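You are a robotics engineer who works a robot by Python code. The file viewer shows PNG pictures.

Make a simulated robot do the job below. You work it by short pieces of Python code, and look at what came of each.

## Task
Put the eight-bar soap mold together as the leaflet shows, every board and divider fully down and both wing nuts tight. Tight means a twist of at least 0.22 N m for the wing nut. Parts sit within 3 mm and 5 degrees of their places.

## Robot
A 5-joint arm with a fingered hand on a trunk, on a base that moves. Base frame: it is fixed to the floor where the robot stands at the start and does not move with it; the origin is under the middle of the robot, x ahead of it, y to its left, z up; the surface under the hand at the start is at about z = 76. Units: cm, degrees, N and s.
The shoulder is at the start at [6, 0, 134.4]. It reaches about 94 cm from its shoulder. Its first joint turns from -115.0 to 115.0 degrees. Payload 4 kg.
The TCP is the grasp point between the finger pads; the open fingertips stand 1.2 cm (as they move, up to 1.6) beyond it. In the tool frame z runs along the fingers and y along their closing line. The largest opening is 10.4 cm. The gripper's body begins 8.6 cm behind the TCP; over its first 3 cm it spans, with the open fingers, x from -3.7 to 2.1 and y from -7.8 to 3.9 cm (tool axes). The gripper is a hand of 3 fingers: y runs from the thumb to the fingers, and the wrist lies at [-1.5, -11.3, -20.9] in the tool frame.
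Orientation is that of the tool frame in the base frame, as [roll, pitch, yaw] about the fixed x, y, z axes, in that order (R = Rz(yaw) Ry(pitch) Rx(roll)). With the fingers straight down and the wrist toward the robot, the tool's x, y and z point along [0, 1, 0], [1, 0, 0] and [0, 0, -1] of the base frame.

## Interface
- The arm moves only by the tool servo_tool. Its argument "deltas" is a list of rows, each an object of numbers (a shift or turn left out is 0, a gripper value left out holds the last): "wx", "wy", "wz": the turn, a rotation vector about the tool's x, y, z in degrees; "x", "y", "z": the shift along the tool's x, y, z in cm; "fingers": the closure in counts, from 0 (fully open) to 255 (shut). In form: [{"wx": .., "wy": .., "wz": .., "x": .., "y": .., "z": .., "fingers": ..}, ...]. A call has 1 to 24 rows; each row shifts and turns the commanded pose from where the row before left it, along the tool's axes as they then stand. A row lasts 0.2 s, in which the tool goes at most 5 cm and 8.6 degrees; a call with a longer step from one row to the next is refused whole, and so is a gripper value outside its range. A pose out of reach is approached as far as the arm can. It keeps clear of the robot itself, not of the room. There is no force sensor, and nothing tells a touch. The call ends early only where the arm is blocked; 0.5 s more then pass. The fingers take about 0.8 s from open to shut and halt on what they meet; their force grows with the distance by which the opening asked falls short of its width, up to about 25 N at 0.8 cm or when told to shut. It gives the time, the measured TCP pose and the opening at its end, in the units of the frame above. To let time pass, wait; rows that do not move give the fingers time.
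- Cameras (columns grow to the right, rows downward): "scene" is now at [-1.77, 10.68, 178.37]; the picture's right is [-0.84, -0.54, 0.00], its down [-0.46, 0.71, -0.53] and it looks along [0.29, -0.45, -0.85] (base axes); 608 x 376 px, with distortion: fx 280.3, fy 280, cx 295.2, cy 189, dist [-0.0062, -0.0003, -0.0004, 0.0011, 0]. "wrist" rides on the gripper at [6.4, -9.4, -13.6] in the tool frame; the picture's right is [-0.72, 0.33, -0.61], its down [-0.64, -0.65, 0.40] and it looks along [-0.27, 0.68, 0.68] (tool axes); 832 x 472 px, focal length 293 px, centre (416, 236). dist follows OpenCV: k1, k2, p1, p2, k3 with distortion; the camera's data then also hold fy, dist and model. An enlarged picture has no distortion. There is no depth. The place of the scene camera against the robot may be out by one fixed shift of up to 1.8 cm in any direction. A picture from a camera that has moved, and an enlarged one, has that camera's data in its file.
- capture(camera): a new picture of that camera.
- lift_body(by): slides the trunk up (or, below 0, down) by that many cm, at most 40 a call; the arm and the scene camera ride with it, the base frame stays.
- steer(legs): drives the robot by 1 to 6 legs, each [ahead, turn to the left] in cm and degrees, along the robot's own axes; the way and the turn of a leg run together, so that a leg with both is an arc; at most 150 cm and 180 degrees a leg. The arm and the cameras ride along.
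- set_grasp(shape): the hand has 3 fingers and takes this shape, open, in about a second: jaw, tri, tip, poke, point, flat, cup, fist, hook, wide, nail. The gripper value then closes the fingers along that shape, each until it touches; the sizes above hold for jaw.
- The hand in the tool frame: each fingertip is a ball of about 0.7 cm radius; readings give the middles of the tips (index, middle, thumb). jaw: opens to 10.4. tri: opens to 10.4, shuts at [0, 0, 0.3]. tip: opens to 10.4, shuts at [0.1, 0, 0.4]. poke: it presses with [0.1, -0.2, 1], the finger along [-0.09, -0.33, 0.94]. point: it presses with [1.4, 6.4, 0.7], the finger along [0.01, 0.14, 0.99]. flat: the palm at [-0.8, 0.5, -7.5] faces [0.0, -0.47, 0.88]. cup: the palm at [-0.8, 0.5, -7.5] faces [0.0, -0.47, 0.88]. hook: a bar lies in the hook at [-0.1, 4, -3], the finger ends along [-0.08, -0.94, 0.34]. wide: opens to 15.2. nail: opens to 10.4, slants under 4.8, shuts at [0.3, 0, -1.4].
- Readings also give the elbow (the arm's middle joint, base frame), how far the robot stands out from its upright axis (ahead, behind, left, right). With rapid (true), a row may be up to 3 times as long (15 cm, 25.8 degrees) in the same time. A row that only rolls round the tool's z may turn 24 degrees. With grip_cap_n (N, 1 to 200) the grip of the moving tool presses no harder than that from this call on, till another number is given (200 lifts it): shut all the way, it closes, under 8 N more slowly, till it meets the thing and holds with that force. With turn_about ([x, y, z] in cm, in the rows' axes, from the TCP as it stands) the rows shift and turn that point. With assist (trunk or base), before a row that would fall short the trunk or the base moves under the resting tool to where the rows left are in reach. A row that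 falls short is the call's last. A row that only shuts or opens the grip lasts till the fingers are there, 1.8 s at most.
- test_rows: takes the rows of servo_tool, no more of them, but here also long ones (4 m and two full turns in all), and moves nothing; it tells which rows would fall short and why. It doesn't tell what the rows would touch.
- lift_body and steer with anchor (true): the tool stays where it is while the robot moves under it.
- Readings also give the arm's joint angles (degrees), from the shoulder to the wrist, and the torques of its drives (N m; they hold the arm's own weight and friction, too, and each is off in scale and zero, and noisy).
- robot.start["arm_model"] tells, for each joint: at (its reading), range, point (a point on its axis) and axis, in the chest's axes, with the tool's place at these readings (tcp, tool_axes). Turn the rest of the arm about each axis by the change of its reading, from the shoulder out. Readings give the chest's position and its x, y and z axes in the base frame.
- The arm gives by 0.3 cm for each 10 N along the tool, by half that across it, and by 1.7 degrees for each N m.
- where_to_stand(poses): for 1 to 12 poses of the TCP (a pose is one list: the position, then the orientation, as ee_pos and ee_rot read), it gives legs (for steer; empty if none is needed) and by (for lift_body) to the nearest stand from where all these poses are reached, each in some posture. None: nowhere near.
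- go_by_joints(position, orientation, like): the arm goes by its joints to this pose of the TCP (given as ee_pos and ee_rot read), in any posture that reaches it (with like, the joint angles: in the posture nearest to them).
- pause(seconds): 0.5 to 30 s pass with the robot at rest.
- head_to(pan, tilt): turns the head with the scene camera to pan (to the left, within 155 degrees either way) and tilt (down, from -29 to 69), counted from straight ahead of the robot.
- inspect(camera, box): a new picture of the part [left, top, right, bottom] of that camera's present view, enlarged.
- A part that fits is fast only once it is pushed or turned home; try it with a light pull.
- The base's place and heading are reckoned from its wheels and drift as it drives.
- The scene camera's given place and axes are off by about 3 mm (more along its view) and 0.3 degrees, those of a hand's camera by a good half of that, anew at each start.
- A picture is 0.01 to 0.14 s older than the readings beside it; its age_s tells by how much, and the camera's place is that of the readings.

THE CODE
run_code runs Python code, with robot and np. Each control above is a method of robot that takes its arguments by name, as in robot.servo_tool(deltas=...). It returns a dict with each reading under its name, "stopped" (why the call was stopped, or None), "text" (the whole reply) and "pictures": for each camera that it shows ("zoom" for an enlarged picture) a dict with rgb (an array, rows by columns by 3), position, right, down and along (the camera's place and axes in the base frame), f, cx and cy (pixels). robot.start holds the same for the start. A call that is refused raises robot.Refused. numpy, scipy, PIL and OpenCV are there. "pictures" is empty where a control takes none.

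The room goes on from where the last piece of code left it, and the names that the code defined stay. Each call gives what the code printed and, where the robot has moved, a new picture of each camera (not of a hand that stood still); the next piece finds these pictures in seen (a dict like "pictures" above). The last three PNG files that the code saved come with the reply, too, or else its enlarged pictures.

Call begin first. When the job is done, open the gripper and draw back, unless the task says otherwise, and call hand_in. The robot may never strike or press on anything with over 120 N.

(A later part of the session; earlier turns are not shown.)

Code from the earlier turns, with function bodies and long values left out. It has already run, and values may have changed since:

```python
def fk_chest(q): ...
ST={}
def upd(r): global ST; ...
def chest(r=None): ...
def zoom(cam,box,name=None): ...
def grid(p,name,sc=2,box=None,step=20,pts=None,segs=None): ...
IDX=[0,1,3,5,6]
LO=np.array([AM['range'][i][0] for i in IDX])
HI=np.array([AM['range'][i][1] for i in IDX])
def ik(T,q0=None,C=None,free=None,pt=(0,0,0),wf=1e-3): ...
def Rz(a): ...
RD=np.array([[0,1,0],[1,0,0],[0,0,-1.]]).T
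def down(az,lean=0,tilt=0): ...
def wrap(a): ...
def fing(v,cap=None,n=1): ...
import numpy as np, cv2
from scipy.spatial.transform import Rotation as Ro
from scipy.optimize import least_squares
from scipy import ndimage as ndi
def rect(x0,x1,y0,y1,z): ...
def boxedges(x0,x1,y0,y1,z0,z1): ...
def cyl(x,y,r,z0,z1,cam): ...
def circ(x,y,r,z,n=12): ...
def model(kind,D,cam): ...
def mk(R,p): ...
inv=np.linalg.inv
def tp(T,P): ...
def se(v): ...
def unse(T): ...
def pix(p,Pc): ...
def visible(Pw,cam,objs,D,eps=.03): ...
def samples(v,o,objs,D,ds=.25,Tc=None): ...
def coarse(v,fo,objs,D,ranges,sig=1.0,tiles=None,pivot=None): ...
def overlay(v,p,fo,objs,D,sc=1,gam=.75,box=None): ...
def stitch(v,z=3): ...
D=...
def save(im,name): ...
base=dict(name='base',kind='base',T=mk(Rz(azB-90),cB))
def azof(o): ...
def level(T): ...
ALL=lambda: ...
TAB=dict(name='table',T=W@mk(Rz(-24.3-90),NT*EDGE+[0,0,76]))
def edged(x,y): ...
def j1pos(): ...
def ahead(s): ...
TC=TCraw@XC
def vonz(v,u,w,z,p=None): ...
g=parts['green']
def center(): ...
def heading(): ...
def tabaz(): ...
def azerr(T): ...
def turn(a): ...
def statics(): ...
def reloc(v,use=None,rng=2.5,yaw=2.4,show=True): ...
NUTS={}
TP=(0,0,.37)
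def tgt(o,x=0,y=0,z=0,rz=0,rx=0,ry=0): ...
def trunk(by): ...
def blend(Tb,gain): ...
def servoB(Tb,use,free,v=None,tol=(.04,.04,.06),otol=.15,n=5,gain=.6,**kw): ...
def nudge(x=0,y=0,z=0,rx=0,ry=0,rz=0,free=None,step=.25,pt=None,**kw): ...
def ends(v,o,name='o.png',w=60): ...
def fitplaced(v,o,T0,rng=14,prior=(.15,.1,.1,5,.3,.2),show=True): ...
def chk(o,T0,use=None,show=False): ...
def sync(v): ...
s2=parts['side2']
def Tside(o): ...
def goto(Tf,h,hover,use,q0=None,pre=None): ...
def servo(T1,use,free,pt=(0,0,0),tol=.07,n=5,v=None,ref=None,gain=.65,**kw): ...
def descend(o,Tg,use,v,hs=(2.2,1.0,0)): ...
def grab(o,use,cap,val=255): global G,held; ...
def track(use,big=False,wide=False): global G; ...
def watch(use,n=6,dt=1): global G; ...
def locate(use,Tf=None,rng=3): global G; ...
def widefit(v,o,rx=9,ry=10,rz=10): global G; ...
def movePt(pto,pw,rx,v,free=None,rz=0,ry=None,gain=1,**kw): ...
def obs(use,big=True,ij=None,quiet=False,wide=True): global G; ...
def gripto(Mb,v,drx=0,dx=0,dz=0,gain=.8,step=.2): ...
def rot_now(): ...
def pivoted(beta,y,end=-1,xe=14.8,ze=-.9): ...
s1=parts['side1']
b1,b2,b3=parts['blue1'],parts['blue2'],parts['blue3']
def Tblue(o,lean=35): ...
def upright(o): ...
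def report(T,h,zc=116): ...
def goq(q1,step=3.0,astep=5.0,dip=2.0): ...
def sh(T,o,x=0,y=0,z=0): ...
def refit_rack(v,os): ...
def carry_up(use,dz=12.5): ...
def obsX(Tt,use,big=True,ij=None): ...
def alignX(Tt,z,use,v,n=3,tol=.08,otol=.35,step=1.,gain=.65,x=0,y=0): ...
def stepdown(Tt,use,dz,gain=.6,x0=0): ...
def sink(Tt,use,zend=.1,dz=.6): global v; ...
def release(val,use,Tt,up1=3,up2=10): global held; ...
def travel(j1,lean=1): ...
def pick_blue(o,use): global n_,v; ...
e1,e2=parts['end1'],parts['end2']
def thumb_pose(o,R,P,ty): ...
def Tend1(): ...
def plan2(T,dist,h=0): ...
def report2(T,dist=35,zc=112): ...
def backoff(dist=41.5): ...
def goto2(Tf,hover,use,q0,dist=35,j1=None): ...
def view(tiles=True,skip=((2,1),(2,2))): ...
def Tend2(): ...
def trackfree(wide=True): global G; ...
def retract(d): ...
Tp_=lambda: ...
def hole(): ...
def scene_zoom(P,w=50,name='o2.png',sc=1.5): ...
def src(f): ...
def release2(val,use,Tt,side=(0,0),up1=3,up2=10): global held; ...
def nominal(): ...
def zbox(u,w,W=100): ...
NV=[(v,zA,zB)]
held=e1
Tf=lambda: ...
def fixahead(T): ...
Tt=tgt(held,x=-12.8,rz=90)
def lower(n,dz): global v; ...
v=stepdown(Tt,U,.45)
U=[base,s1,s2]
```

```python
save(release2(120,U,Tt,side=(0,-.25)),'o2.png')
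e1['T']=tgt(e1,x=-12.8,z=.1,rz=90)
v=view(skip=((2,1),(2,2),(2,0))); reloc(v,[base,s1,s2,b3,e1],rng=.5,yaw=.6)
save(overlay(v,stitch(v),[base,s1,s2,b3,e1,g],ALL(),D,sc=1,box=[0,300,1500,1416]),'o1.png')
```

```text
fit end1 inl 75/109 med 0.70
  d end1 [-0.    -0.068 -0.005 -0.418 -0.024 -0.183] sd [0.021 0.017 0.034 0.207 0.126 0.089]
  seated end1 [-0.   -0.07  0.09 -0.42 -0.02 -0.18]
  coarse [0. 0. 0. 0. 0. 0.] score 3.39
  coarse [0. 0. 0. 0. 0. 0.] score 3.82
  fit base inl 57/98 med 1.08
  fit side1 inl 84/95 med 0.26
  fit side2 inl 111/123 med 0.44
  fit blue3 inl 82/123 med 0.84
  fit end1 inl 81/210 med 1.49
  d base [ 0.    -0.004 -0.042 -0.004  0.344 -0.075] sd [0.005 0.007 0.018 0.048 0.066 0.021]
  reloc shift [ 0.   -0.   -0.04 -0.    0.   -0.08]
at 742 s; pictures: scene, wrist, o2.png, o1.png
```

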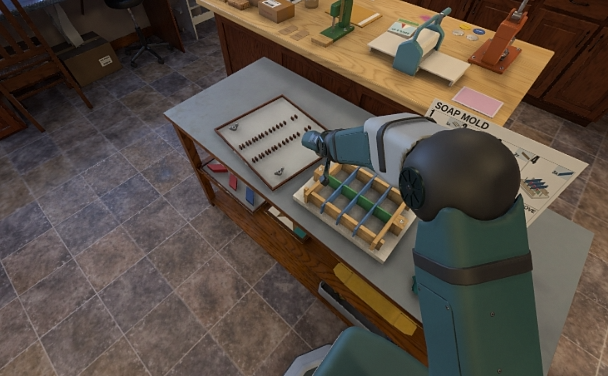

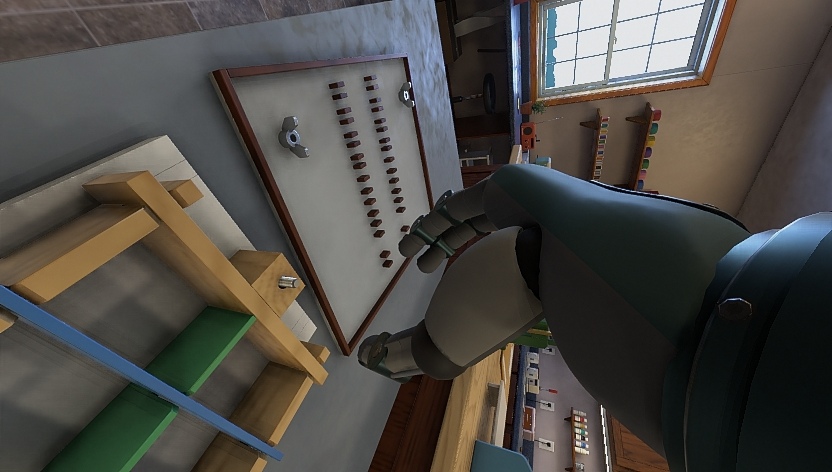

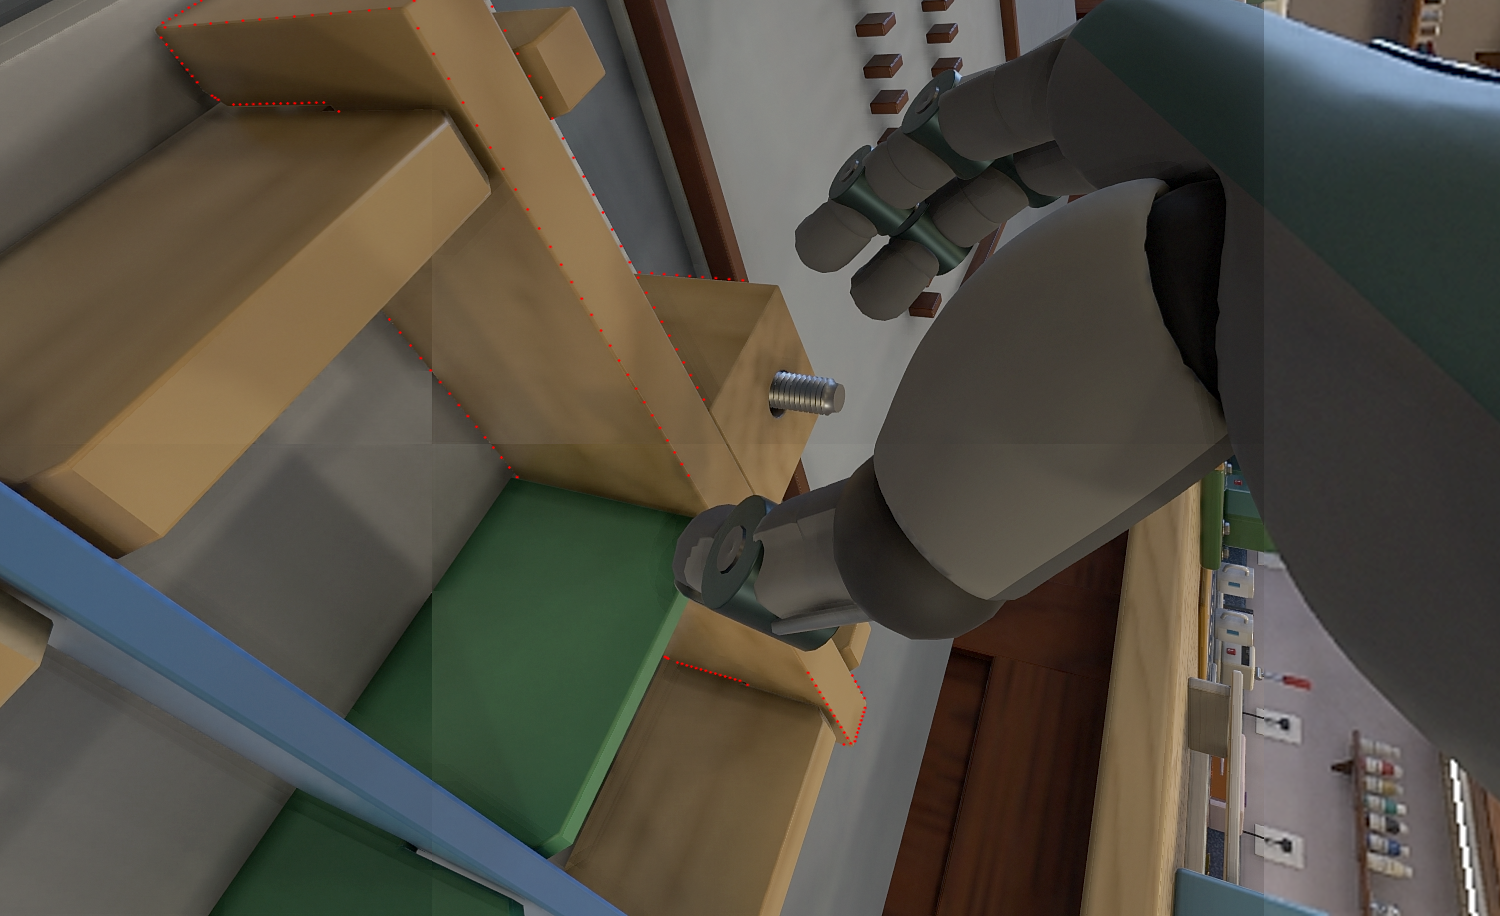

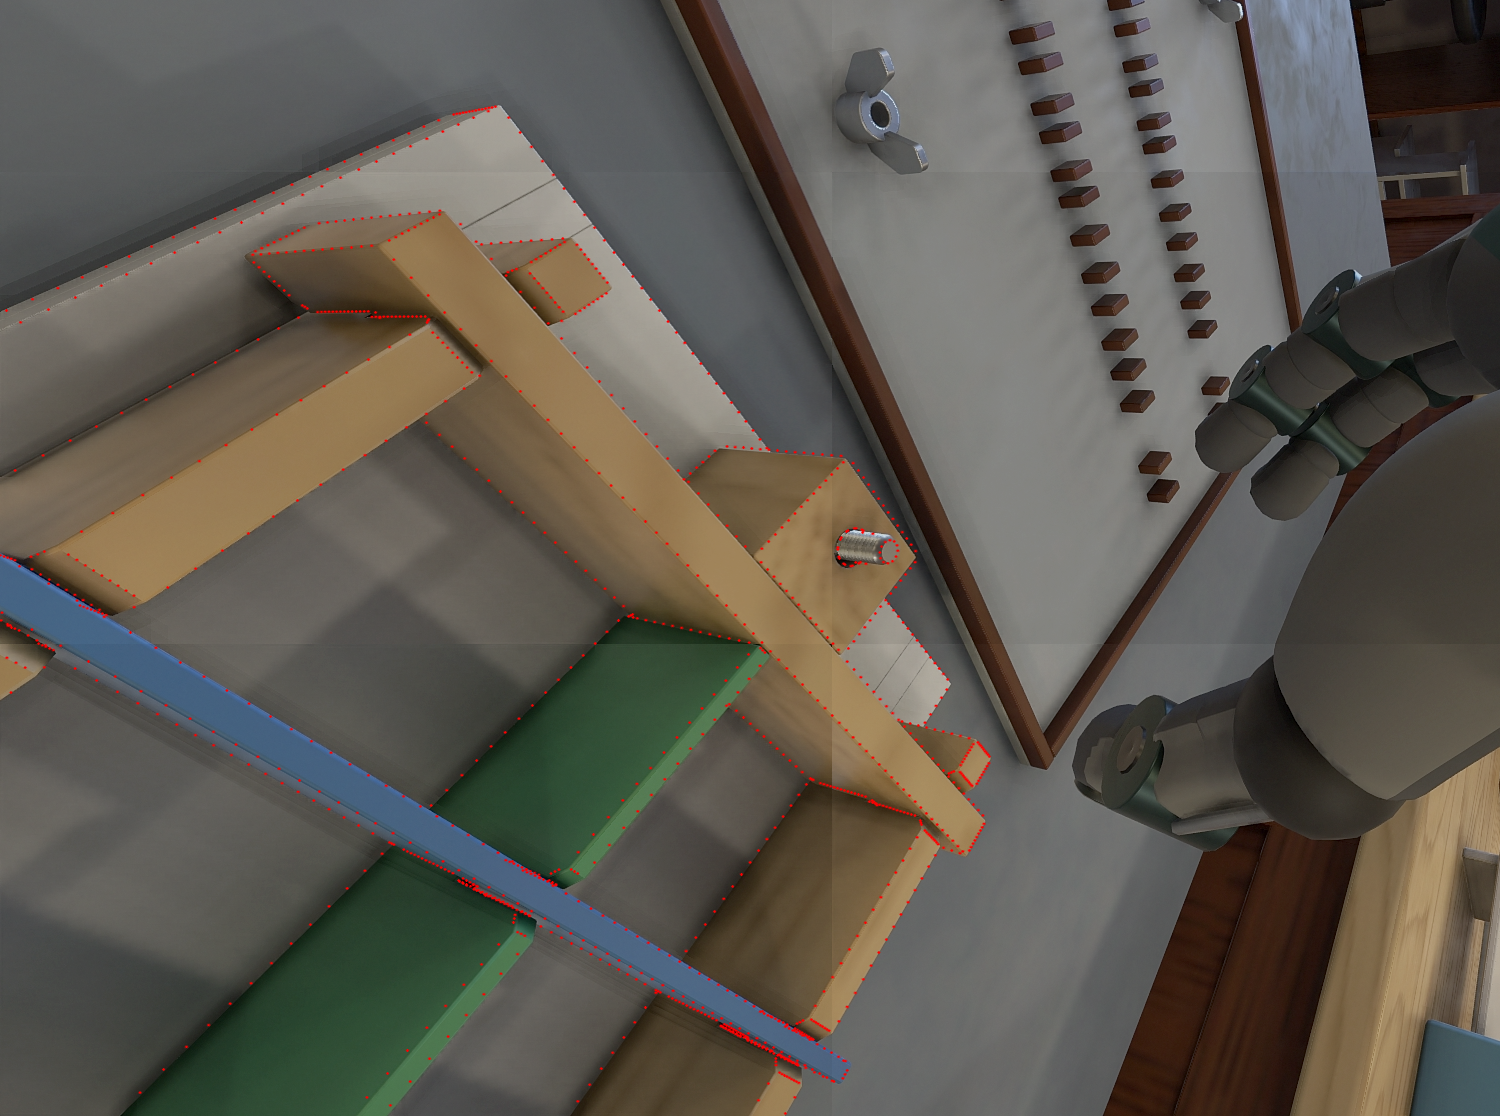

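```python
def zat(v,P,W=100):
    uv=pix(v['full'],tp(inv(v['Tc']),P))[0]; return zoom('wrist',zbox(np.clip(uv[0],W/2,832-W/2),np.clip(uv[1],W*.284,472-W*.284),W))
zS=zat(v,tp(base['T'],[-15.43,0,5.8]),70); zB2=zoom('wrist',zbox(293,137,100)); vB2=v
save(np.vstack([grid(zS,None,1.5,step=50),grid(zB2,None,1.5,step=50)]),'o1.png')
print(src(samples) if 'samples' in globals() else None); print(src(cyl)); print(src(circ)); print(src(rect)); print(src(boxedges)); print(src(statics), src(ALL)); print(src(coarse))
print({k:(type(e1[k]),) for k in e1})
```

```text
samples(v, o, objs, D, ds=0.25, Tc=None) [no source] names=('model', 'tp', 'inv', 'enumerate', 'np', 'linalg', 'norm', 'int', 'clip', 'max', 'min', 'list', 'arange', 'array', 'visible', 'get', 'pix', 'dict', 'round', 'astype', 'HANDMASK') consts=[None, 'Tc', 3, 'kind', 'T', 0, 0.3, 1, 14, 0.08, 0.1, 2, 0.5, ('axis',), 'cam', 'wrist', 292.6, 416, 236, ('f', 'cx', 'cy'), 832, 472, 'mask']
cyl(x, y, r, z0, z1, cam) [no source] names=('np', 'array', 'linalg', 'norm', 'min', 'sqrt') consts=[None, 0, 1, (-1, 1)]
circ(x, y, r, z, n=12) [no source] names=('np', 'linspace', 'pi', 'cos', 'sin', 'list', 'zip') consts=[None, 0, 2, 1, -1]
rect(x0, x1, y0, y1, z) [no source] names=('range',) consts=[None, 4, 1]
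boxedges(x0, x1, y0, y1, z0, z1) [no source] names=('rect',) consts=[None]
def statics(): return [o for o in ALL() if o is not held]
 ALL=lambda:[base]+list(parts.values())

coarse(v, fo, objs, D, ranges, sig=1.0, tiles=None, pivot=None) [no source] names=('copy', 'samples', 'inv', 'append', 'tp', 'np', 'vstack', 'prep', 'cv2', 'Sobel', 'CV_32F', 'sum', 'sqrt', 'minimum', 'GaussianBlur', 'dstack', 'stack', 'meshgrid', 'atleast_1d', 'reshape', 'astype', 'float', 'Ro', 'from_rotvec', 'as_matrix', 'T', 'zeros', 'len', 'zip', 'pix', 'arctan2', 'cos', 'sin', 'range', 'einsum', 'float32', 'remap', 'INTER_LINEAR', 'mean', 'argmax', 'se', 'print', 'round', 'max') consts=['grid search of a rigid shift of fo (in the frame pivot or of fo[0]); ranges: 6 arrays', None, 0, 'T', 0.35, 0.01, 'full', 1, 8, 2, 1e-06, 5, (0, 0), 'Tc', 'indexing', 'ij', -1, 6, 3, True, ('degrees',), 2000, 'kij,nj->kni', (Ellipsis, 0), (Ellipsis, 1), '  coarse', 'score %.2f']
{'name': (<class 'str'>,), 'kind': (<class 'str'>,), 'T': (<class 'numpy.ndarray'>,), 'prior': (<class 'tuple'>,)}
at 742 s; pictures: o1.png
```

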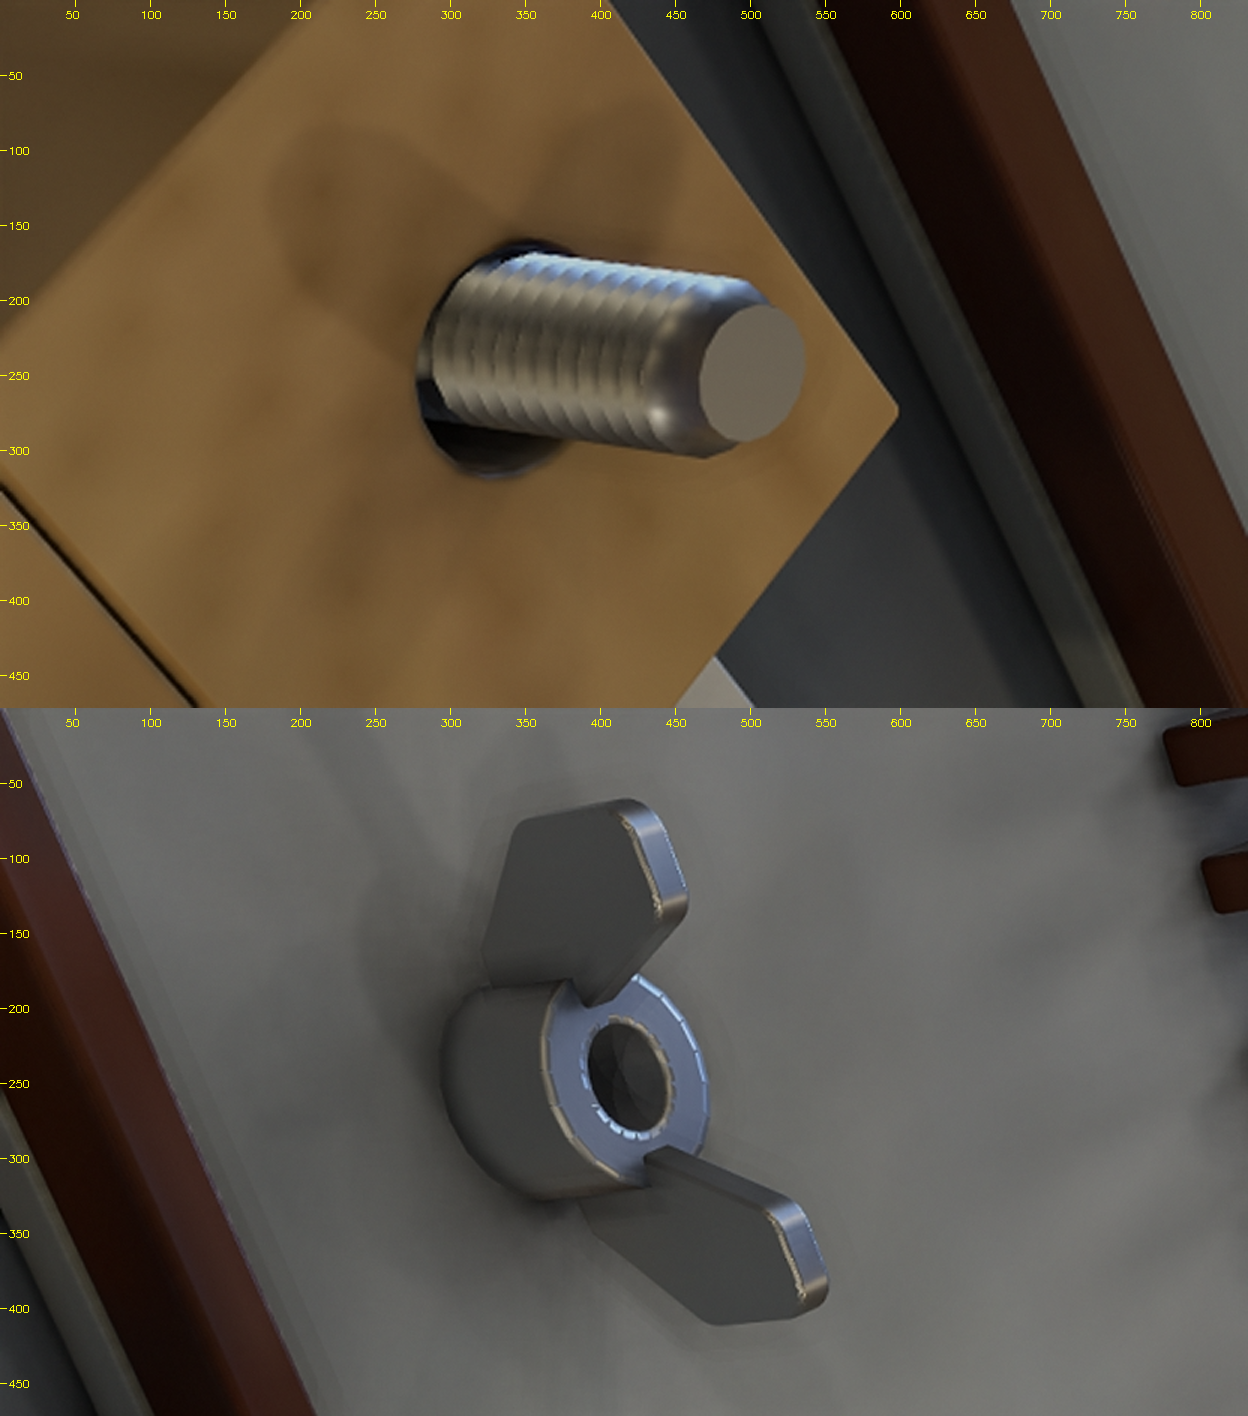

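```python
r=model('end',D,np.array([0,-20,20.])); print(type(r),len(r),np.shape(r[0]),r[1])
import dis
ins=[i for i in dis.get_instructions(model)]
k=[i for i,x in enumerate(ins) if x.argval=='EXTRA'][0]
print([(x.opname,x.argval) for x in ins[k-2:k+30]])
print([(x.opname[:10],x.argval) for x in dis.get_instructions(visible) if x.opname not in('PRECALL','CALL','PUSH_NULL')][:160])
```

```text
<class 'tuple'> 2 (72, 2, 3) [[[-11.163  -0.589   0.   ]
  [ -9.863   0.589   5.015]]

 [[ -9.963  -0.589   2.594]
  [ -8.437   0.589   5.015]]

 [[ -8.537  -0.589   0.   ]
  [  8.537   0.589   5.015]]

 [[  8.437  -0.589   2.594]
  [  9.963   0.589   5.015]]

 [[  9.863  -0.589   0.   ]
  [ 11.163   0.589   5.015]]

 [[ -2.002   0.489   0.   ]
  [  2.002   4.011   5.09 ]]]
[('POP_TOP', None), ('JUMP_FORWARD', 1498), ('LOAD_GLOBAL', 'EXTRA'), ('LOAD_FAST', 'kind'), ('BINARY_SUBSCR', None), ('PUSH_NULL', None), ('LOAD_FAST_LOAD_FAST', ('D', 'cam')), ('CALL', 2), ('UNPACK_SEQUENCE', 2), ('STORE_FAST_STORE_FAST', ('S', 'B')), ('LOAD_GLOBAL', 'np'), ('LOAD_ATTR', 'array'), ('PUSH_NULL', None), ('LOAD_FAST', 'S'), ('LOAD_GLOBAL', 'float'), ('CALL', 2), ('LOAD_GLOBAL', 'np'), ('LOAD_ATTR', 'array'), ('PUSH_NULL', None), ('LOAD_FAST', 'B'), ('LOAD_GLOBAL', 'float'), ('CALL', 2), ('BUILD_TUPLE', 2), ('RETURN_VALUE', None), ('SWAP', 2), ('POP_TOP', None), ('SWAP', 2), ('STORE_FAST', 'k'), ('RERAISE', 0), ('SWAP', 2), ('POP_TOP', None), ('SWAP', 2)]
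[('RESUME', 0), ('LOAD_GLOBA', 'np'), ('LOAD_ATTR', 'ones'), ('LOAD_GLOBA', 'len'), ('LOAD_FAST', 'Pw'), ('LOAD_GLOBA', 'bool'), ('STORE_FAST', 'ok'), ('LOAD_FAST', 'objs'), ('GET_ITER', None), ('FOR_ITER', 520), ('STORE_FAST', 'o'), ('LOAD_GLOBA', 'inv'), ('LOAD_FAST', 'o'), ('LOAD_CONST', 'T'), ('BINARY_SUB', None), ('STORE_FAST', 'Ti'), ('LOAD_GLOBA', 'tp'), ('LOAD_FAST_', ('Ti', 'Pw')), ('STORE_FAST', 'P'), ('LOAD_GLOBA', 'tp'), ('LOAD_FAST_', ('Ti', 'cam')), ('LOAD_CONST', 0), ('BINARY_SUB', None), ('STORE_FAST', 'c'), ('LOAD_GLOBA', 'model'), ('LOAD_FAST', 'o'), ('LOAD_CONST', 'kind'), ('BINARY_SUB', None), ('LOAD_FAST_', ('D', 'c')), ('UNPACK_SEQ', 2), ('STORE_FAST', ('_', 'B')), ('LOAD_FAST_', ('c', 'P')), ('BINARY_OP', 10), ('STORE_FAST', 'd'), ('LOAD_CONST', 1e-09), ('LOAD_FAST', 'd'), ('LOAD_GLOBA', 'np'), ('LOAD_ATTR', 'abs'), ('LOAD_FAST', 'd'), ('LOAD_CONST', 1e-09), ('COMPARE_OP', '<'), ('STORE_SUBS', None), ('LOAD_FAST', 'B'), ('GET_ITER', None), ('FOR_ITER', 512), ('UNPACK_SEQ', 2), ('STORE_FAST', ('lo', 'hi')), ('LOAD_FAST_', ('lo', 'eps')), ('BINARY_OP', 0), ('LOAD_FAST', 'P'), ('BINARY_OP', 10), ('LOAD_FAST', 'd'), ('BINARY_OP', 11), ('STORE_FAST', ('t1', 'hi')), ('LOAD_FAST', 'eps'), ('BINARY_OP', 10), ('LOAD_FAST', 'P'), ('BINARY_OP', 10), ('LOAD_FAST', 'd'), ('BINARY_OP', 11), ('STORE_FAST', 't2'), ('LOAD_GLOBA', 'np'), ('LOAD_ATTR', 'minimum'), ('LOAD_FAST', 't1'), ('LOAD_FAST', 't2'), ('LOAD_ATTR', 'max'), ('LOAD_CONST', 1), ('STORE_FAST', 'tn'), ('LOAD_GLOBA', 'np'), ('LOAD_ATTR', 'maximum'), ('LOAD_FAST', 't1'), ('LOAD_FAST', 't2'), ('LOAD_ATTR', 'min'), ('LOAD_CONST', 1), ('STORE_FAST', 'tf'), ('LOAD_FAST', 'ok'), ('LOAD_FAST', 'tn'), ('LOAD_FAST', 'tf'), ('COMPARE_OP', '<'), ('LOAD_FAST', 'tf'), ('LOAD_CONST', 0), ('COMPARE_OP', '>'), ('BINARY_OP',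 1), ('LOAD_FAST', 'tn'), ('LOAD_CONST', 1), ('COMPARE_OP', '<'), ('BINARY_OP', 1), ('UNARY_INVE', None), ('BINARY_OP', 14), ('STORE_FAST', 'ok'), ('JUMP_BACKW', 264), ('END_FOR', None), ('POP_TOP', None), ('JUMP_BACKW', 78), ('END_FOR', None), ('POP_TOP', None), ('LOAD_FAST', 'ok'), ('RETURN_VAL', None)]
at 742 s; pictures: none, as the robot has not moved
```

```python
from scipy.spatial import ConvexHull
ND=dict(r0=1.0,r1=.92,h=1.0,rh=.42,t=.17,x0=.68,x1=1.45,z1=2.05,x2=2.3,z2=2.0,x3=2.45,z3=1.3,x4=1.35,z4=.3,z5=.3)
def wingpoly(N): return np.array([[N['x0'],N['h']],[N['x1'],N['z1']],[N['x2'],N['z2']],[N['x3'],N['z3']],[N['x4'],N['z4']],[N['x0'],N['z5']]])
def nutbodies(N):
    a=np.linspace(0,2*np.pi,24,endpoint=False); c=np.c_[np.cos(a),np.sin(a)]
    hub=np.r_[np.c_[c*N['r0'],np.zeros(24)],np.c_[c*N['r1'],np.full(24,N['h'])]]
    W=wingpoly(N); ws=[np.array([[s*x,y,z] for x,z in W for y in(-N['t'],N['t'])]) for s in(1,-1)]
    return [ConvexHull(b).equations for b in [hub]+ws]
def nutedges(N,cam,sel=None):
    """sample points and tangents; sel freezes the choice of samples"""
    P=[];Tn=[];ok=[]
    a=np.linspace(0,2*np.pi,36,endpoint=False); c=np.c_[np.cos(a),np.sin(a),0*a]; tn=np.c_[-np.sin(a),np.cos(a),0*a]
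    for r,z,kind in ((N['r1'],N['h'],0),(N['rh'],N['h'],1),(N['r0'],0,2)):
        p=c*r+[0,0,z]; P+=list(p); Tn+=list(tn); f=((cam-p)*c).sum(1)
        ok+=list(np.ones(36,bool) if kind==0 else (np.arange(36)%2==0) if kind==1 else f>.05*np.linalg.norm(cam))
    az=np.arctan2(cam[1],cam[0]); d=np.hypot(*cam[:2])
    for s in(-1,1):
        b=az+s*np.arccos(np.clip(((N['r0']+(N['r1']-N['r0'])*cam[2]/N['h']))/max(d,1e-3),-1,1)); u=np.array([np.cos(b),np.sin(b),0]); A=u*N['r0']; B=u*N['r1']+[0,0,N['h']]
        for t in(.25,.4,.6,.75): P.append(A+(B-A)*t); Tn.append(B-A); ok.append(d>3)
    W=wingpoly(N)
    for s in(1,-1):
        for i in range(5):
            A,B=W[i],W[i+1]; e=B-A; n=np.array([-e[1]*s,0,e[0]])
            for sy in(1,-1):
                for t in(.22,.36,.5,.64,.78):
                    q=A+e*t; p=np.array([s*q[0],sy*N['t'],q[1]]); P.append(p); Tn.append([s*e[0],0,e[1]])
                    ok.append(bool(((cam-p)@n>0)!=((cam-p)[1]*sy>0)))
        for i in(1,2,3):
            A,B,C_=W[i-1],W[i],W[i+1]; e1_,e2_=B-A,C_-B; k=B+.05*(e2_/np.linalg.norm(e2_)-e1_/np.linalg.norm(e1_))
            for y in(-.08,0,.08):
                p=np.array([s*k[0],y,k[1]]); P.append(p); Tn.append([0,1,0]); ok.append(bool(((cam-p)@[-e1_[1]*s,0,e1_[0]]>0)!=((cam-p)@[-e2_[1]*s,0,e2_[0]]>0)))
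    P=np.array(P);Tn=np.array(Tn,float)
    if sel is None:
        ok=np.array(ok); dd=cam-P
        for E in nutbodies(N):
            num=-(P@E[:,:3].T+E[:,3]+.035); den=dd@E[:,:3].T; den[np.abs(den)<1e-9]=1e-9; t=num/den
            tn_=np.where(den<0,t,-1e9).max(1); tf=np.where(den>0,t,1e9).min(1); ok&=~((tn_<tf)&(tf>0)&(tn_<1))
        sel=np.where(ok)[0]
    return P[sel],Tn[sel]/np.linalg.norm(Tn[sel],axis=1)[:,None],sel
def nutdraw(v,p,T,N=None,sc=1.,im=None,col=(255,0,0)):
    N=N or ND; M=inv(v['Tc'])@T; P,_,_=nutedges(N,inv(M)[:3,3])
    if im is None: im=cv2.resize((255*(p['rgb']/255.)**.75).astype(np.uint8),None,fx=sc,fy=sc,interpolation=cv2.INTER_CUBIC)
    for u,w in pix(p,tp(M,P)):
        if abs(u)<3000 and abs(w)<3000: cv2.circle(im,(int(((u+.5)*sc-.5)*16),int(((w+.5)*sc-.5)*16)),22,col,-1,cv2.LINE_AA,4)
    return im
zf=base['T'][2,3]-1.75
def nutinit(v,p,hole_,wa,wb,zf):
    c=vonz(v,*hole_,zf+1.0,p); a=vonz(v,*wa,zf+2.03,p); b=vonz(v,*wb,zf+2.03,p); print(c,np.linalg.norm(a-b),(a+b)/2-c)
    return mk(Rz(np.degrees(np.arctan2(*(a-b)[1::-1]))),[c[0],c[1],zf])
v0,zA,zB=NV[0]
TB2=nutinit(vB2,zB2,(419,245),(438,104),(537,360),zf)
TA=nutinit(v0,zA,(399,230),(578,152),(316,345),zf); TB=nutinit(v0,zB,(401,226),(517,142),(395,362),zf)
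save(np.vstack([nutdraw(vB2,zB2,TB2),nutdraw(v0,zA,TA),nutdraw(v0,zB,TB)]),'o1.png')
```

```text
[ 25.19  -46.404  77.45 ] 3.1996309919802095 [0.093 0.138 1.03 ]
[ 41.737 -23.133  77.45 ] 3.218624163482776 [-0.056 -0.076  1.03 ]
[ 28.159 -50.538  77.45 ] 3.25121223372472 [-0.067 -0.206  1.03 ]
at 742 s; pictures: o1.png
```

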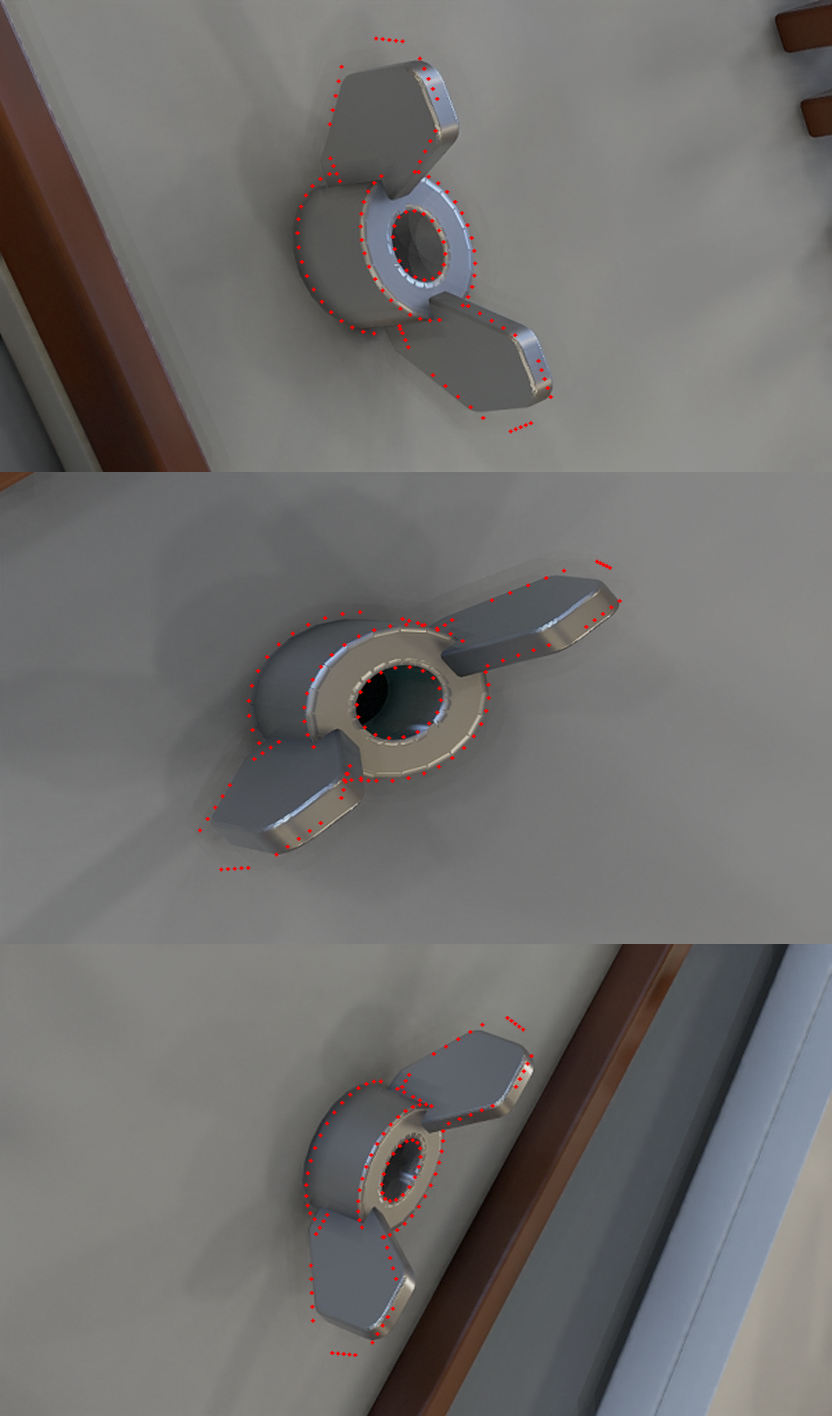

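```python
def edgefind(p,uv,nn,R,thr=1.0):
    if 'gl' not in p: p['gl']=cv2.GaussianBlur((255*(p['rgb']/255.)**.75).astype(np.float32),(0,0),1.0)
    s=np.arange(-R-3,R+3.01,.5); tt=np.c_[-nn[:,1],nn[:,0]]; prof=0
    for k in(-2,-1,0,1,2):
        X=uv[:,None]+s[None,:,None]*nn[:,None]+k*tt[:,None]
        prof=prof+cv2.remap(p['gl'],X[...,0].astype(np.float32),X[...,1].astype(np.float32),cv2.INTER_LINEAR,borderMode=cv2.BORDER_REPLICATE)/5
    gd=np.linalg.norm(ndi.gaussian_filter1d(prof,2,axis=1,order=1,mode='nearest'),axis=2)*2
    pk=np.zeros_like(gd); m=(gd[:,1:-1]>=gd[:,:-2])&(gd[:,1:-1]>gd[:,2:]); pk[:,1:-1]=np.where(m,gd[:,1:-1],0); pk[:,np.abs(s)>R]=0
    sc=np.minimum(pk,12)*np.exp(-.5*(s/(.7*R))**2); i=sc.argmax(1); st=pk[np.arange(len(i)),i]
    H,W=p['rgb'].shape[:2]; ok=(st>thr)&(uv[:,0]>4)&(uv[:,0]<W-5)&(uv[:,1]>4)&(uv[:,1]<H-5)
    return uv+s[i][:,None]*nn,ok,np.minimum(st,6)/6
def nutfit(L,Rs=(14,9,6,4),dims=(),prior=(.5,.5,.01,.1,.1,10),N=None,verbose=True,mask=None):
    """L: list of dict(v,p,T); poses are changed in place"""
    N=N or ND; T0=[l['T'].copy() for l in L]; x=np.r_[np.zeros(6*len(L)),[N[k] for k in dims]]; x0=x.copy(); pr=np.r_[np.tile(prior,len(L)),np.full(len(dims),.3)]
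    def un(x): return [T0[i]@se(x[6*i:6*i+6]) for i in range(len(L))],{**N,**dict(zip(dims,x[6*len(L):]))}
    for R in Rs:
        Ts,Nn=un(x); Ms=[]
        for l,T in zip(L,Ts):
            M=inv(l['v']['Tc'])@T; cam=inv(M)[:3,3]; P,Tn,sel=nutedges(Nn,cam); uv=pix(l['p'],tp(M,P)); t=pix(l['p'],tp(M,P+.01*Tn))-uv; t/=np.linalg.norm(t,axis=1)[:,None]+1e-12; nn=np.c_[-t[:,1],t[:,0]]
            q,ok,w=edgefind(l['p'],uv,nn,R); vis=np.ones(len(P),bool) if mask is None else mask(l['v'],tp(M,P)); ok&=vis
            Ms.append((cam,sel[ok],q[ok],nn[ok],w[ok],int(vis.sum())))
        def res(x,raw=False):
            Ts,Nn=un(x); r=[]
            for l,T,(cam,sel,q,nn,w,_) in zip(L,Ts,Ms):
                e=((pix(l['p'],tp(inv(l['v']['Tc'])@T,nutedges(Nn,cam,sel)[0]))-q)*nn).sum(1)
                r.append(e if raw else np.sign(e)*np.sqrt(w*np.log1p((e/max(1.5,R/3))**2))*max(1.5,R/3)/1.5)
            return r if raw else np.r_[np.concatenate(r),(x-x0)/pr]
        s=least_squares(res,x,x_scale=pr,diff_step=None,max_nfev=12); x=s.x
    Ts,Nn=un(x); sd=np.sqrt(np.diag(np.linalg.inv(s.jac.T@s.jac)))
    for i,(l,T,e,m) in enumerate(zip(L,Ts,res(x,True),Ms)):
        l['T']=T; l['inl']=(int((np.abs(e)<2).sum()),m[5])
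        if verbose: print('  nut',l['inl'],'d',x[6*i:6*i+6].round(2),'sd',sd[6*i:6*i+6].round(2))
    for k in dims: N[k]=float(Nn[k])
ND.update(x1=1.25,z1=2.2,x2=2.0,z2=2.2,x3=2.15,z3=1.25,x4=1.2,z4=.35,r0=.97,r1=.89,rh=.44)
L=[dict(v=vB2,p=zB2,T=TB2),dict(v=v0,p=zA,T=TA),dict(v=v0,p=zB,T=TB)]
nutfit(L,dims=[k for k in ND if k not in('z5',)],Rs=(14,10,7,5,4),prior=(.5,.5,.01,.3,.3,10)); print({k:round(x,2) for k,x in ND.items()})
save(np.vstack([nutdraw(l['v'],l['p'],l['T']) for l in L]),'o1.png')
```

```text
nut (110, 114) d [ 0.03  0.21  0.    0.05 -0.04 -1.58] sd [0.01 0.02 0.01 0.24 0.22 0.33]
  nut (100, 111) d [-0.05  0.08 -0.    0.16 -0.18  0.24] sd [0.01 0.01 0.01 0.22 0.23 0.16]
  nut (112, 114) d [-0.04  0.28 -0.    0.06 -0.21  0.83] sd [0.01 0.02 0.01 0.26 0.24 0.49]
{'r0': 0.88, 'r1': 0.89, 'h': 1.18, 'rh': 0.43, 't': 0.18, 'x0': 0.6, 'x1': 1.22, 'z1': 2.41, 'x2': 2.09, 'z2': 2.37, 'x3': 2.09, 'z3': 1.22, 'x4': 1.15, 'z4': 0.28, 'z5': 0.3}
at 742 s; pictures: o1.png
```

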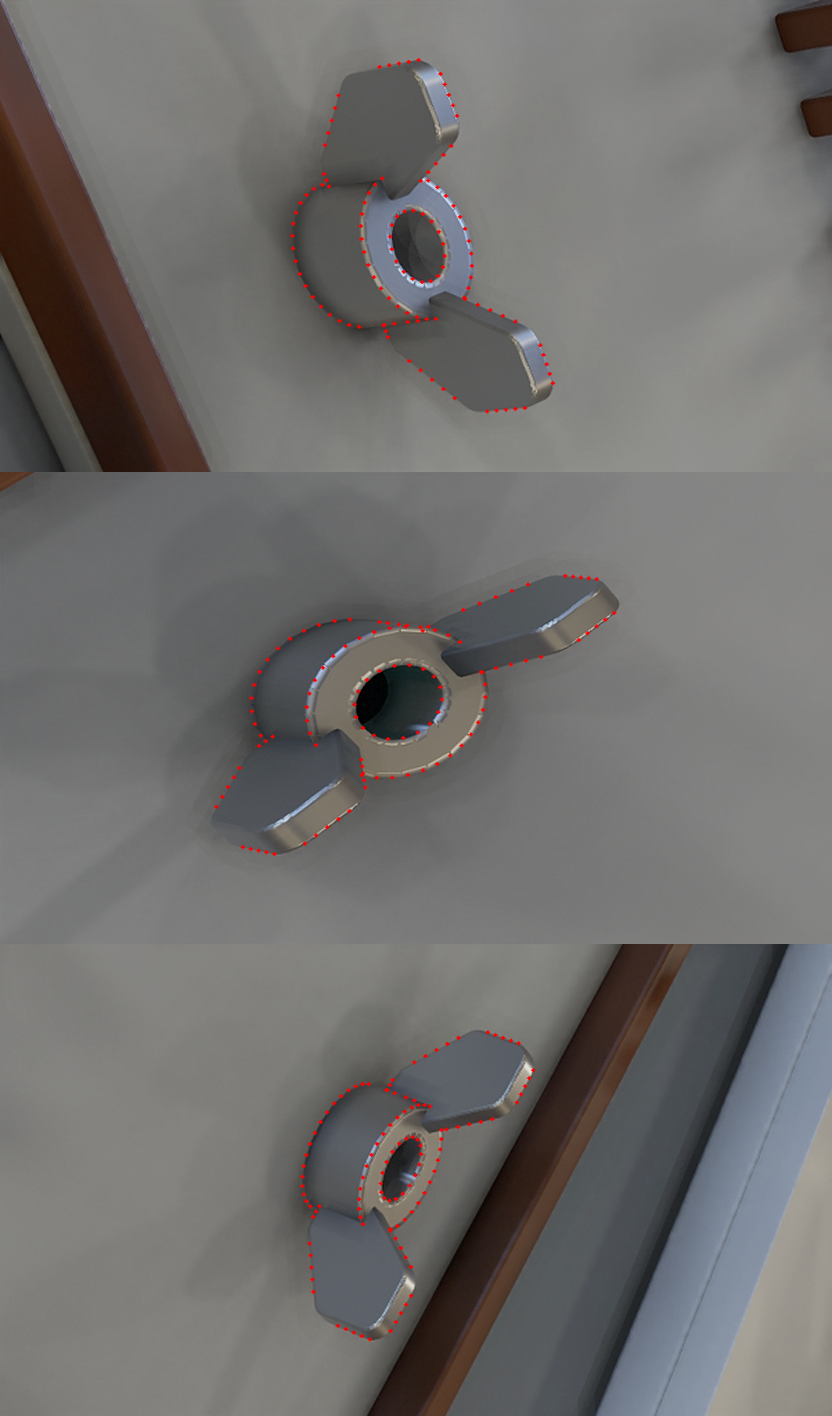

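```python
ND.update(r0=.89,r1=.89,x3=2.1,x2=2.1)
TB2,TA,TB=[l['T'] for l in L]
Wc=TB2@inv(TB)  # old stand -> now (wing ambiguity 180)
dy=wrap(np.degrees(np.arctan2(Wc[1,0],Wc[0,0]))); print('yaw diff',dy)
if abs(dy)>90: TB=TB@se([0,0,0,0,0,180]); Wc=TB2@inv(TB)
nA=dict(name='nutA',kind='nut',T=level(Wc@TA)); nB=dict(name='nutB',kind='nut',T=level(TB2)); NUTS.update(A=nA,B=nB)
for n_ in (nA,nB): print(n_['name'],unse(inv(base['T'])@n_['T']).round(2))
print('robot',tp(inv(base['T']),center()).round(1),'j1',tp(inv(base['T']),j1pos()).round(1),wrap(heading()-tabaz()))
print(unse(inv(base['T'])@TAB['T']).round(2)); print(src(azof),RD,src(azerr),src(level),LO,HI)
```

```text
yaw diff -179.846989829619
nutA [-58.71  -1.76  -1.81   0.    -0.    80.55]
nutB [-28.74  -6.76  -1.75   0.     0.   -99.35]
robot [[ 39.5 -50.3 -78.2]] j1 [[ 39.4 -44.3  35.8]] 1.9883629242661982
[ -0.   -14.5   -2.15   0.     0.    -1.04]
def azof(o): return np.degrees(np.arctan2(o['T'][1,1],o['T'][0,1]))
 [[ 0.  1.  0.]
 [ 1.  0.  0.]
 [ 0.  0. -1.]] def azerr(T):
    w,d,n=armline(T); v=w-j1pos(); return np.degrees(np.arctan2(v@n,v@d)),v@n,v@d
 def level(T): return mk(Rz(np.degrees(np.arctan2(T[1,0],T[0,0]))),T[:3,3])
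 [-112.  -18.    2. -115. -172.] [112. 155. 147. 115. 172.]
at 742 s; pictures: none, as the robot has not moved
```

```python
def solve_pose(P,pt,lean=0,tilt=0,q0=None,C=None):
    """tool pose with point pt at P, given lean and tilt; the yaw follows from the stand"""
    C=chest() if C is None else C; j=tp(C,[6,0,0])[0]; az=np.degrees(np.arctan2(*(P-j)[1::-1]))
    a=down(0,lean,tilt)@[0,.602,.799]; az-=np.degrees(np.arctan2(a[1],a[0])); R=down(az,lean,tilt)
    q0=[ST['joint angles'][0],50,0,90,0,0,1.45*lean] if q0 is None else q0
    q,e,eo=ik(mk(R,P-R@np.array(pt,float)),q0=q0,C=C,free=[0,0,1],pt=pt); return C@fk_chest(q),q,e
def shift_to(X,dist=36):
    backoff(); turn(wrap(tabaz()-90-heading())); ahead(X-tp(inv(base['T']),center())[0][0]); turn(wrap(tabaz()-heading())); ahead(edged(*center()[:2])-dist)
trunk(10)
goq([-45,40,0,105,0,0,0],step=2); print(ST['ee_pos'],ST['ee_rot'])
upd(robot.set_grasp(shape='tip')); print(ST['fingertips'])
shift_to(17)
T,q,e=solve_pose(tp(base['T'],[-15.43,0,24])[0],TP); print(q[IDX].round(1),e); goq(q,step=2,dip=3)
MOLD=[base,s1,s2,b1,b2,b3,e1,e2]
v=locate(MOLD,rng=3)
save(overlay(v,stitch(v),MOLD,ALL(),D,sc=1,box=[0,300,1500,1416]),'o1.png')
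print('j1',tp(inv(base['T']),j1pos()).round(1),wrap(heading()-tabaz()),edged(*center()[:2]))
```

```text
[20.06, -71.05, 99.56] [-178.0, 0.0, 119.2]
[[0.06, 5.34, 0.43], [-1.05, -0.3, -4.48], [-0.04, -5.89, 0.08]]
  drove -6.46 [-42.24, -97.59, -15.9] None
  turned -91.96 [-42.59, -97.37, -109.6] None
  drove -22.49 [-35.16, -77.02, -109.2] None
  turned 91.56 [-35.29, -77.0, -16.4] None
  drove 4.73 [-30.66, -78.41, -16.3] None
[-34.7  32.3 113.5  -2.9  -0. ] 1.7668786559330081e-09
  coarse [0.25 0.25 0.   0.   0.   0.6 ] score 2.49
  coarse [ 0.   0.   0.1  0.   0.  -0.2] score 2.94
  fit base inl 73/94 med 0.79
  fit side1 inl 33/54 med 0.66
  fit side2 inl 70/93 med 0.32
  fit blue2 inl 21/22 med 0.52
  fit blue3 inl 14/42 med 1.62
  fit end1 inl 176/189 med 0.49
  d base [-0.063 -0.046 -0.072 -0.143  0.195 -0.108] sd [0.008 0.012 0.025 0.089 0.095 0.041]
  reloc shift [ 0.19  0.2   0.03  0.   -0.    0.29]
j1 [[ 17.2 -45.1  45.9]] 1.0220051776593095 36.28718964739652
at 763 s; pictures: scene, wrist, o1.png
```

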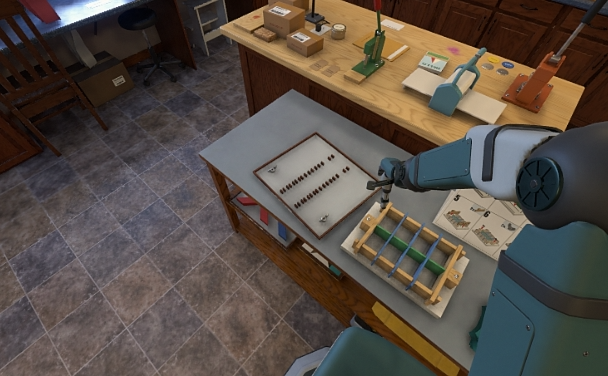

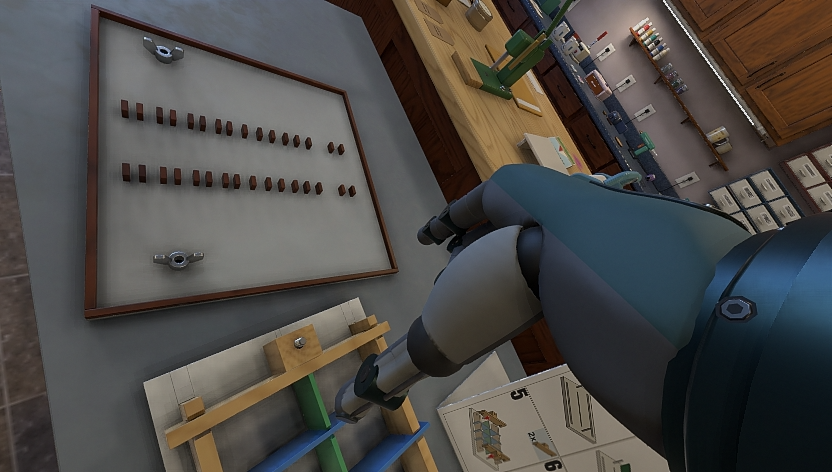

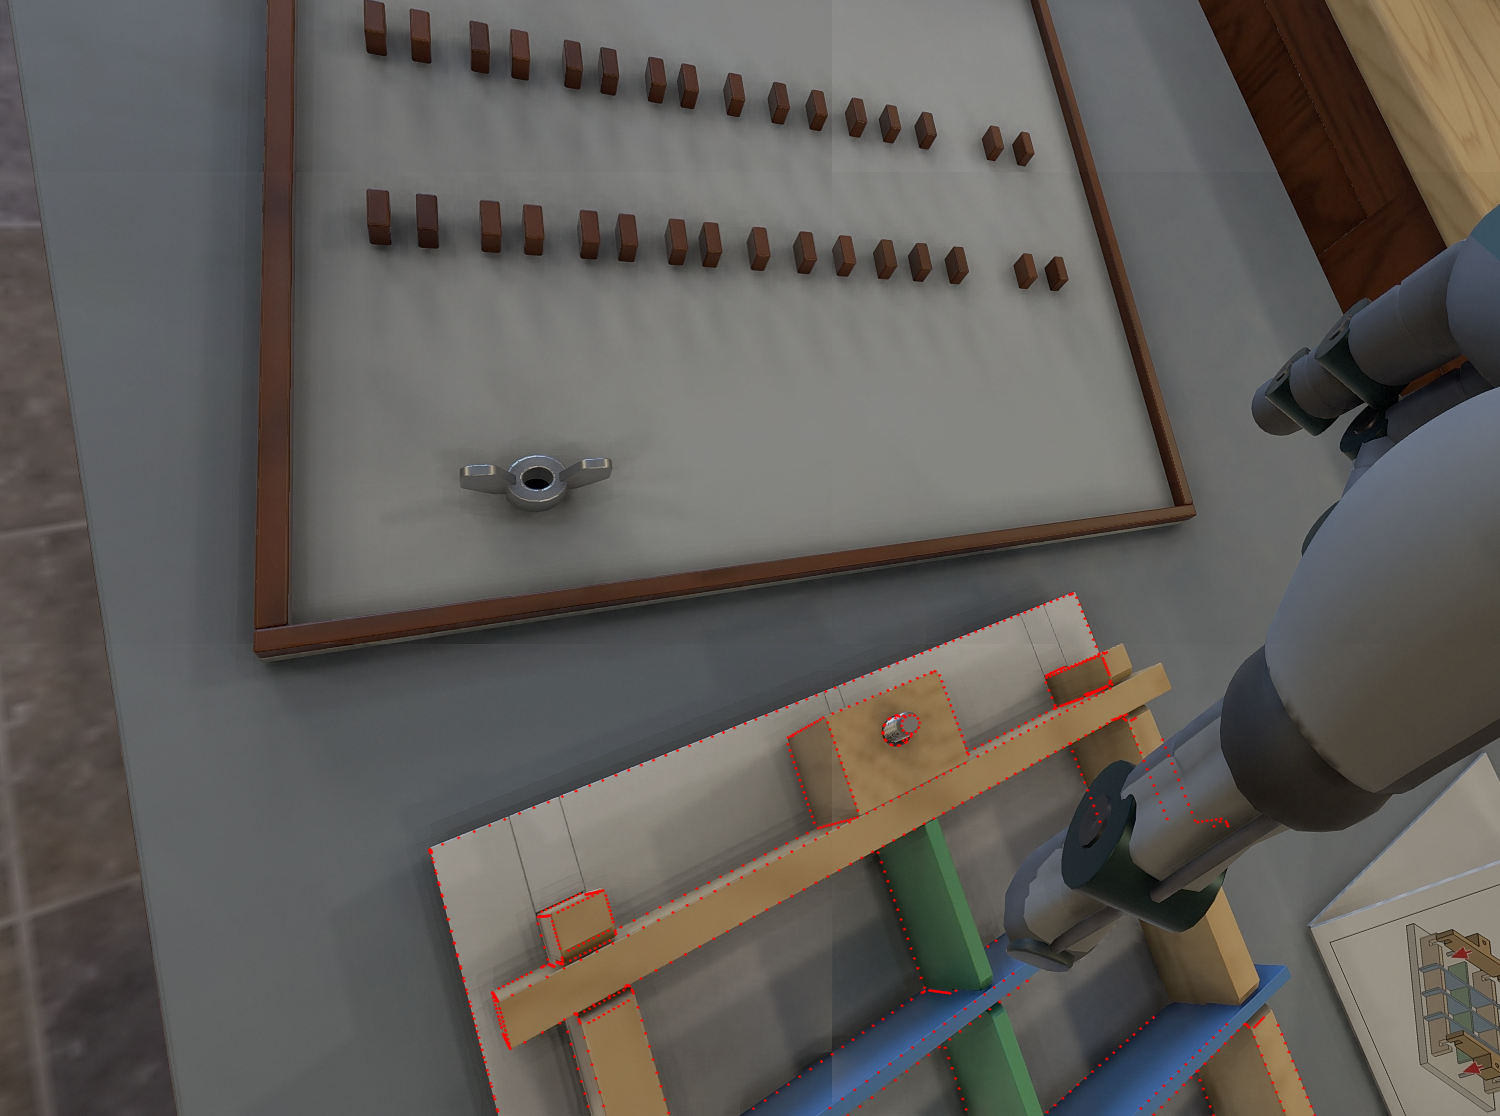

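```python
def tipcirc(z,im=None,r=.7,sc=1):
    im=cv2.resize((255*(z['rgb']/255.)**.7).astype(np.uint8),None,fx=sc,fy=sc) if im is None else im
    for c in tp(inv(TC),ST['fingertips']):
        a=np.linspace(0,2*np.pi,40); d=c/np.linalg.norm(c); u=np.cross(d,[0,0,1]); u/=np.linalg.norm(u); w=np.cross(d,u)
        pts=(pix(z,c+r*(np.outer(np.cos(a),u)+np.outer(np.sin(a),w)))+.5)*sc-.5; cv2.polylines(im,[(pts*16).astype(np.int32)],True,(255,255,0),1,cv2.LINE_AA,4)
    return im
ims=[]
for val in (150,180,210,255):
    fing(val,cap=8); fing(val); print(val,ST['grip_width'],ST['fingertips'])
    if val in(180,210): ims.append(tipcirc(zoom('wrist',[300,210,520,370])))
upd(robot.set_grasp(shape='poke')); print('poke',ST['grip_width'],ST['fingertips']); ims.append(tipcirc(zoom('wrist',[300,210,520,370])))
save(np.vstack(ims),'o1.png')
```

```text
150 4.25 [[-0.02, 2.8, 0.45], [-0.92, -0.41, -4.71], [-0.06, -2.91, 0.32]]
180 3.13 [[0.02, 2.11, 0.35], [-0.92, -0.41, -4.71], [-0.05, -2.25, 0.31]]
210 1.99 [[0.09, 1.65, 0.39], [-0.92, -0.41, -4.71], [-0.08, -1.7, 0.33]]
255 0.0 [[0.11, 0.18, 0.39], [-0.87, -0.42, -5.18], [-0.09, -0.77, 0.34]]
poke 0.0 [[0.15, 0.57, 0.41], [-0.86, -0.28, -4.3], [1.24, 0.01, -3.81]]
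at 774 s; pictures: scene, wrist, o1.png
```

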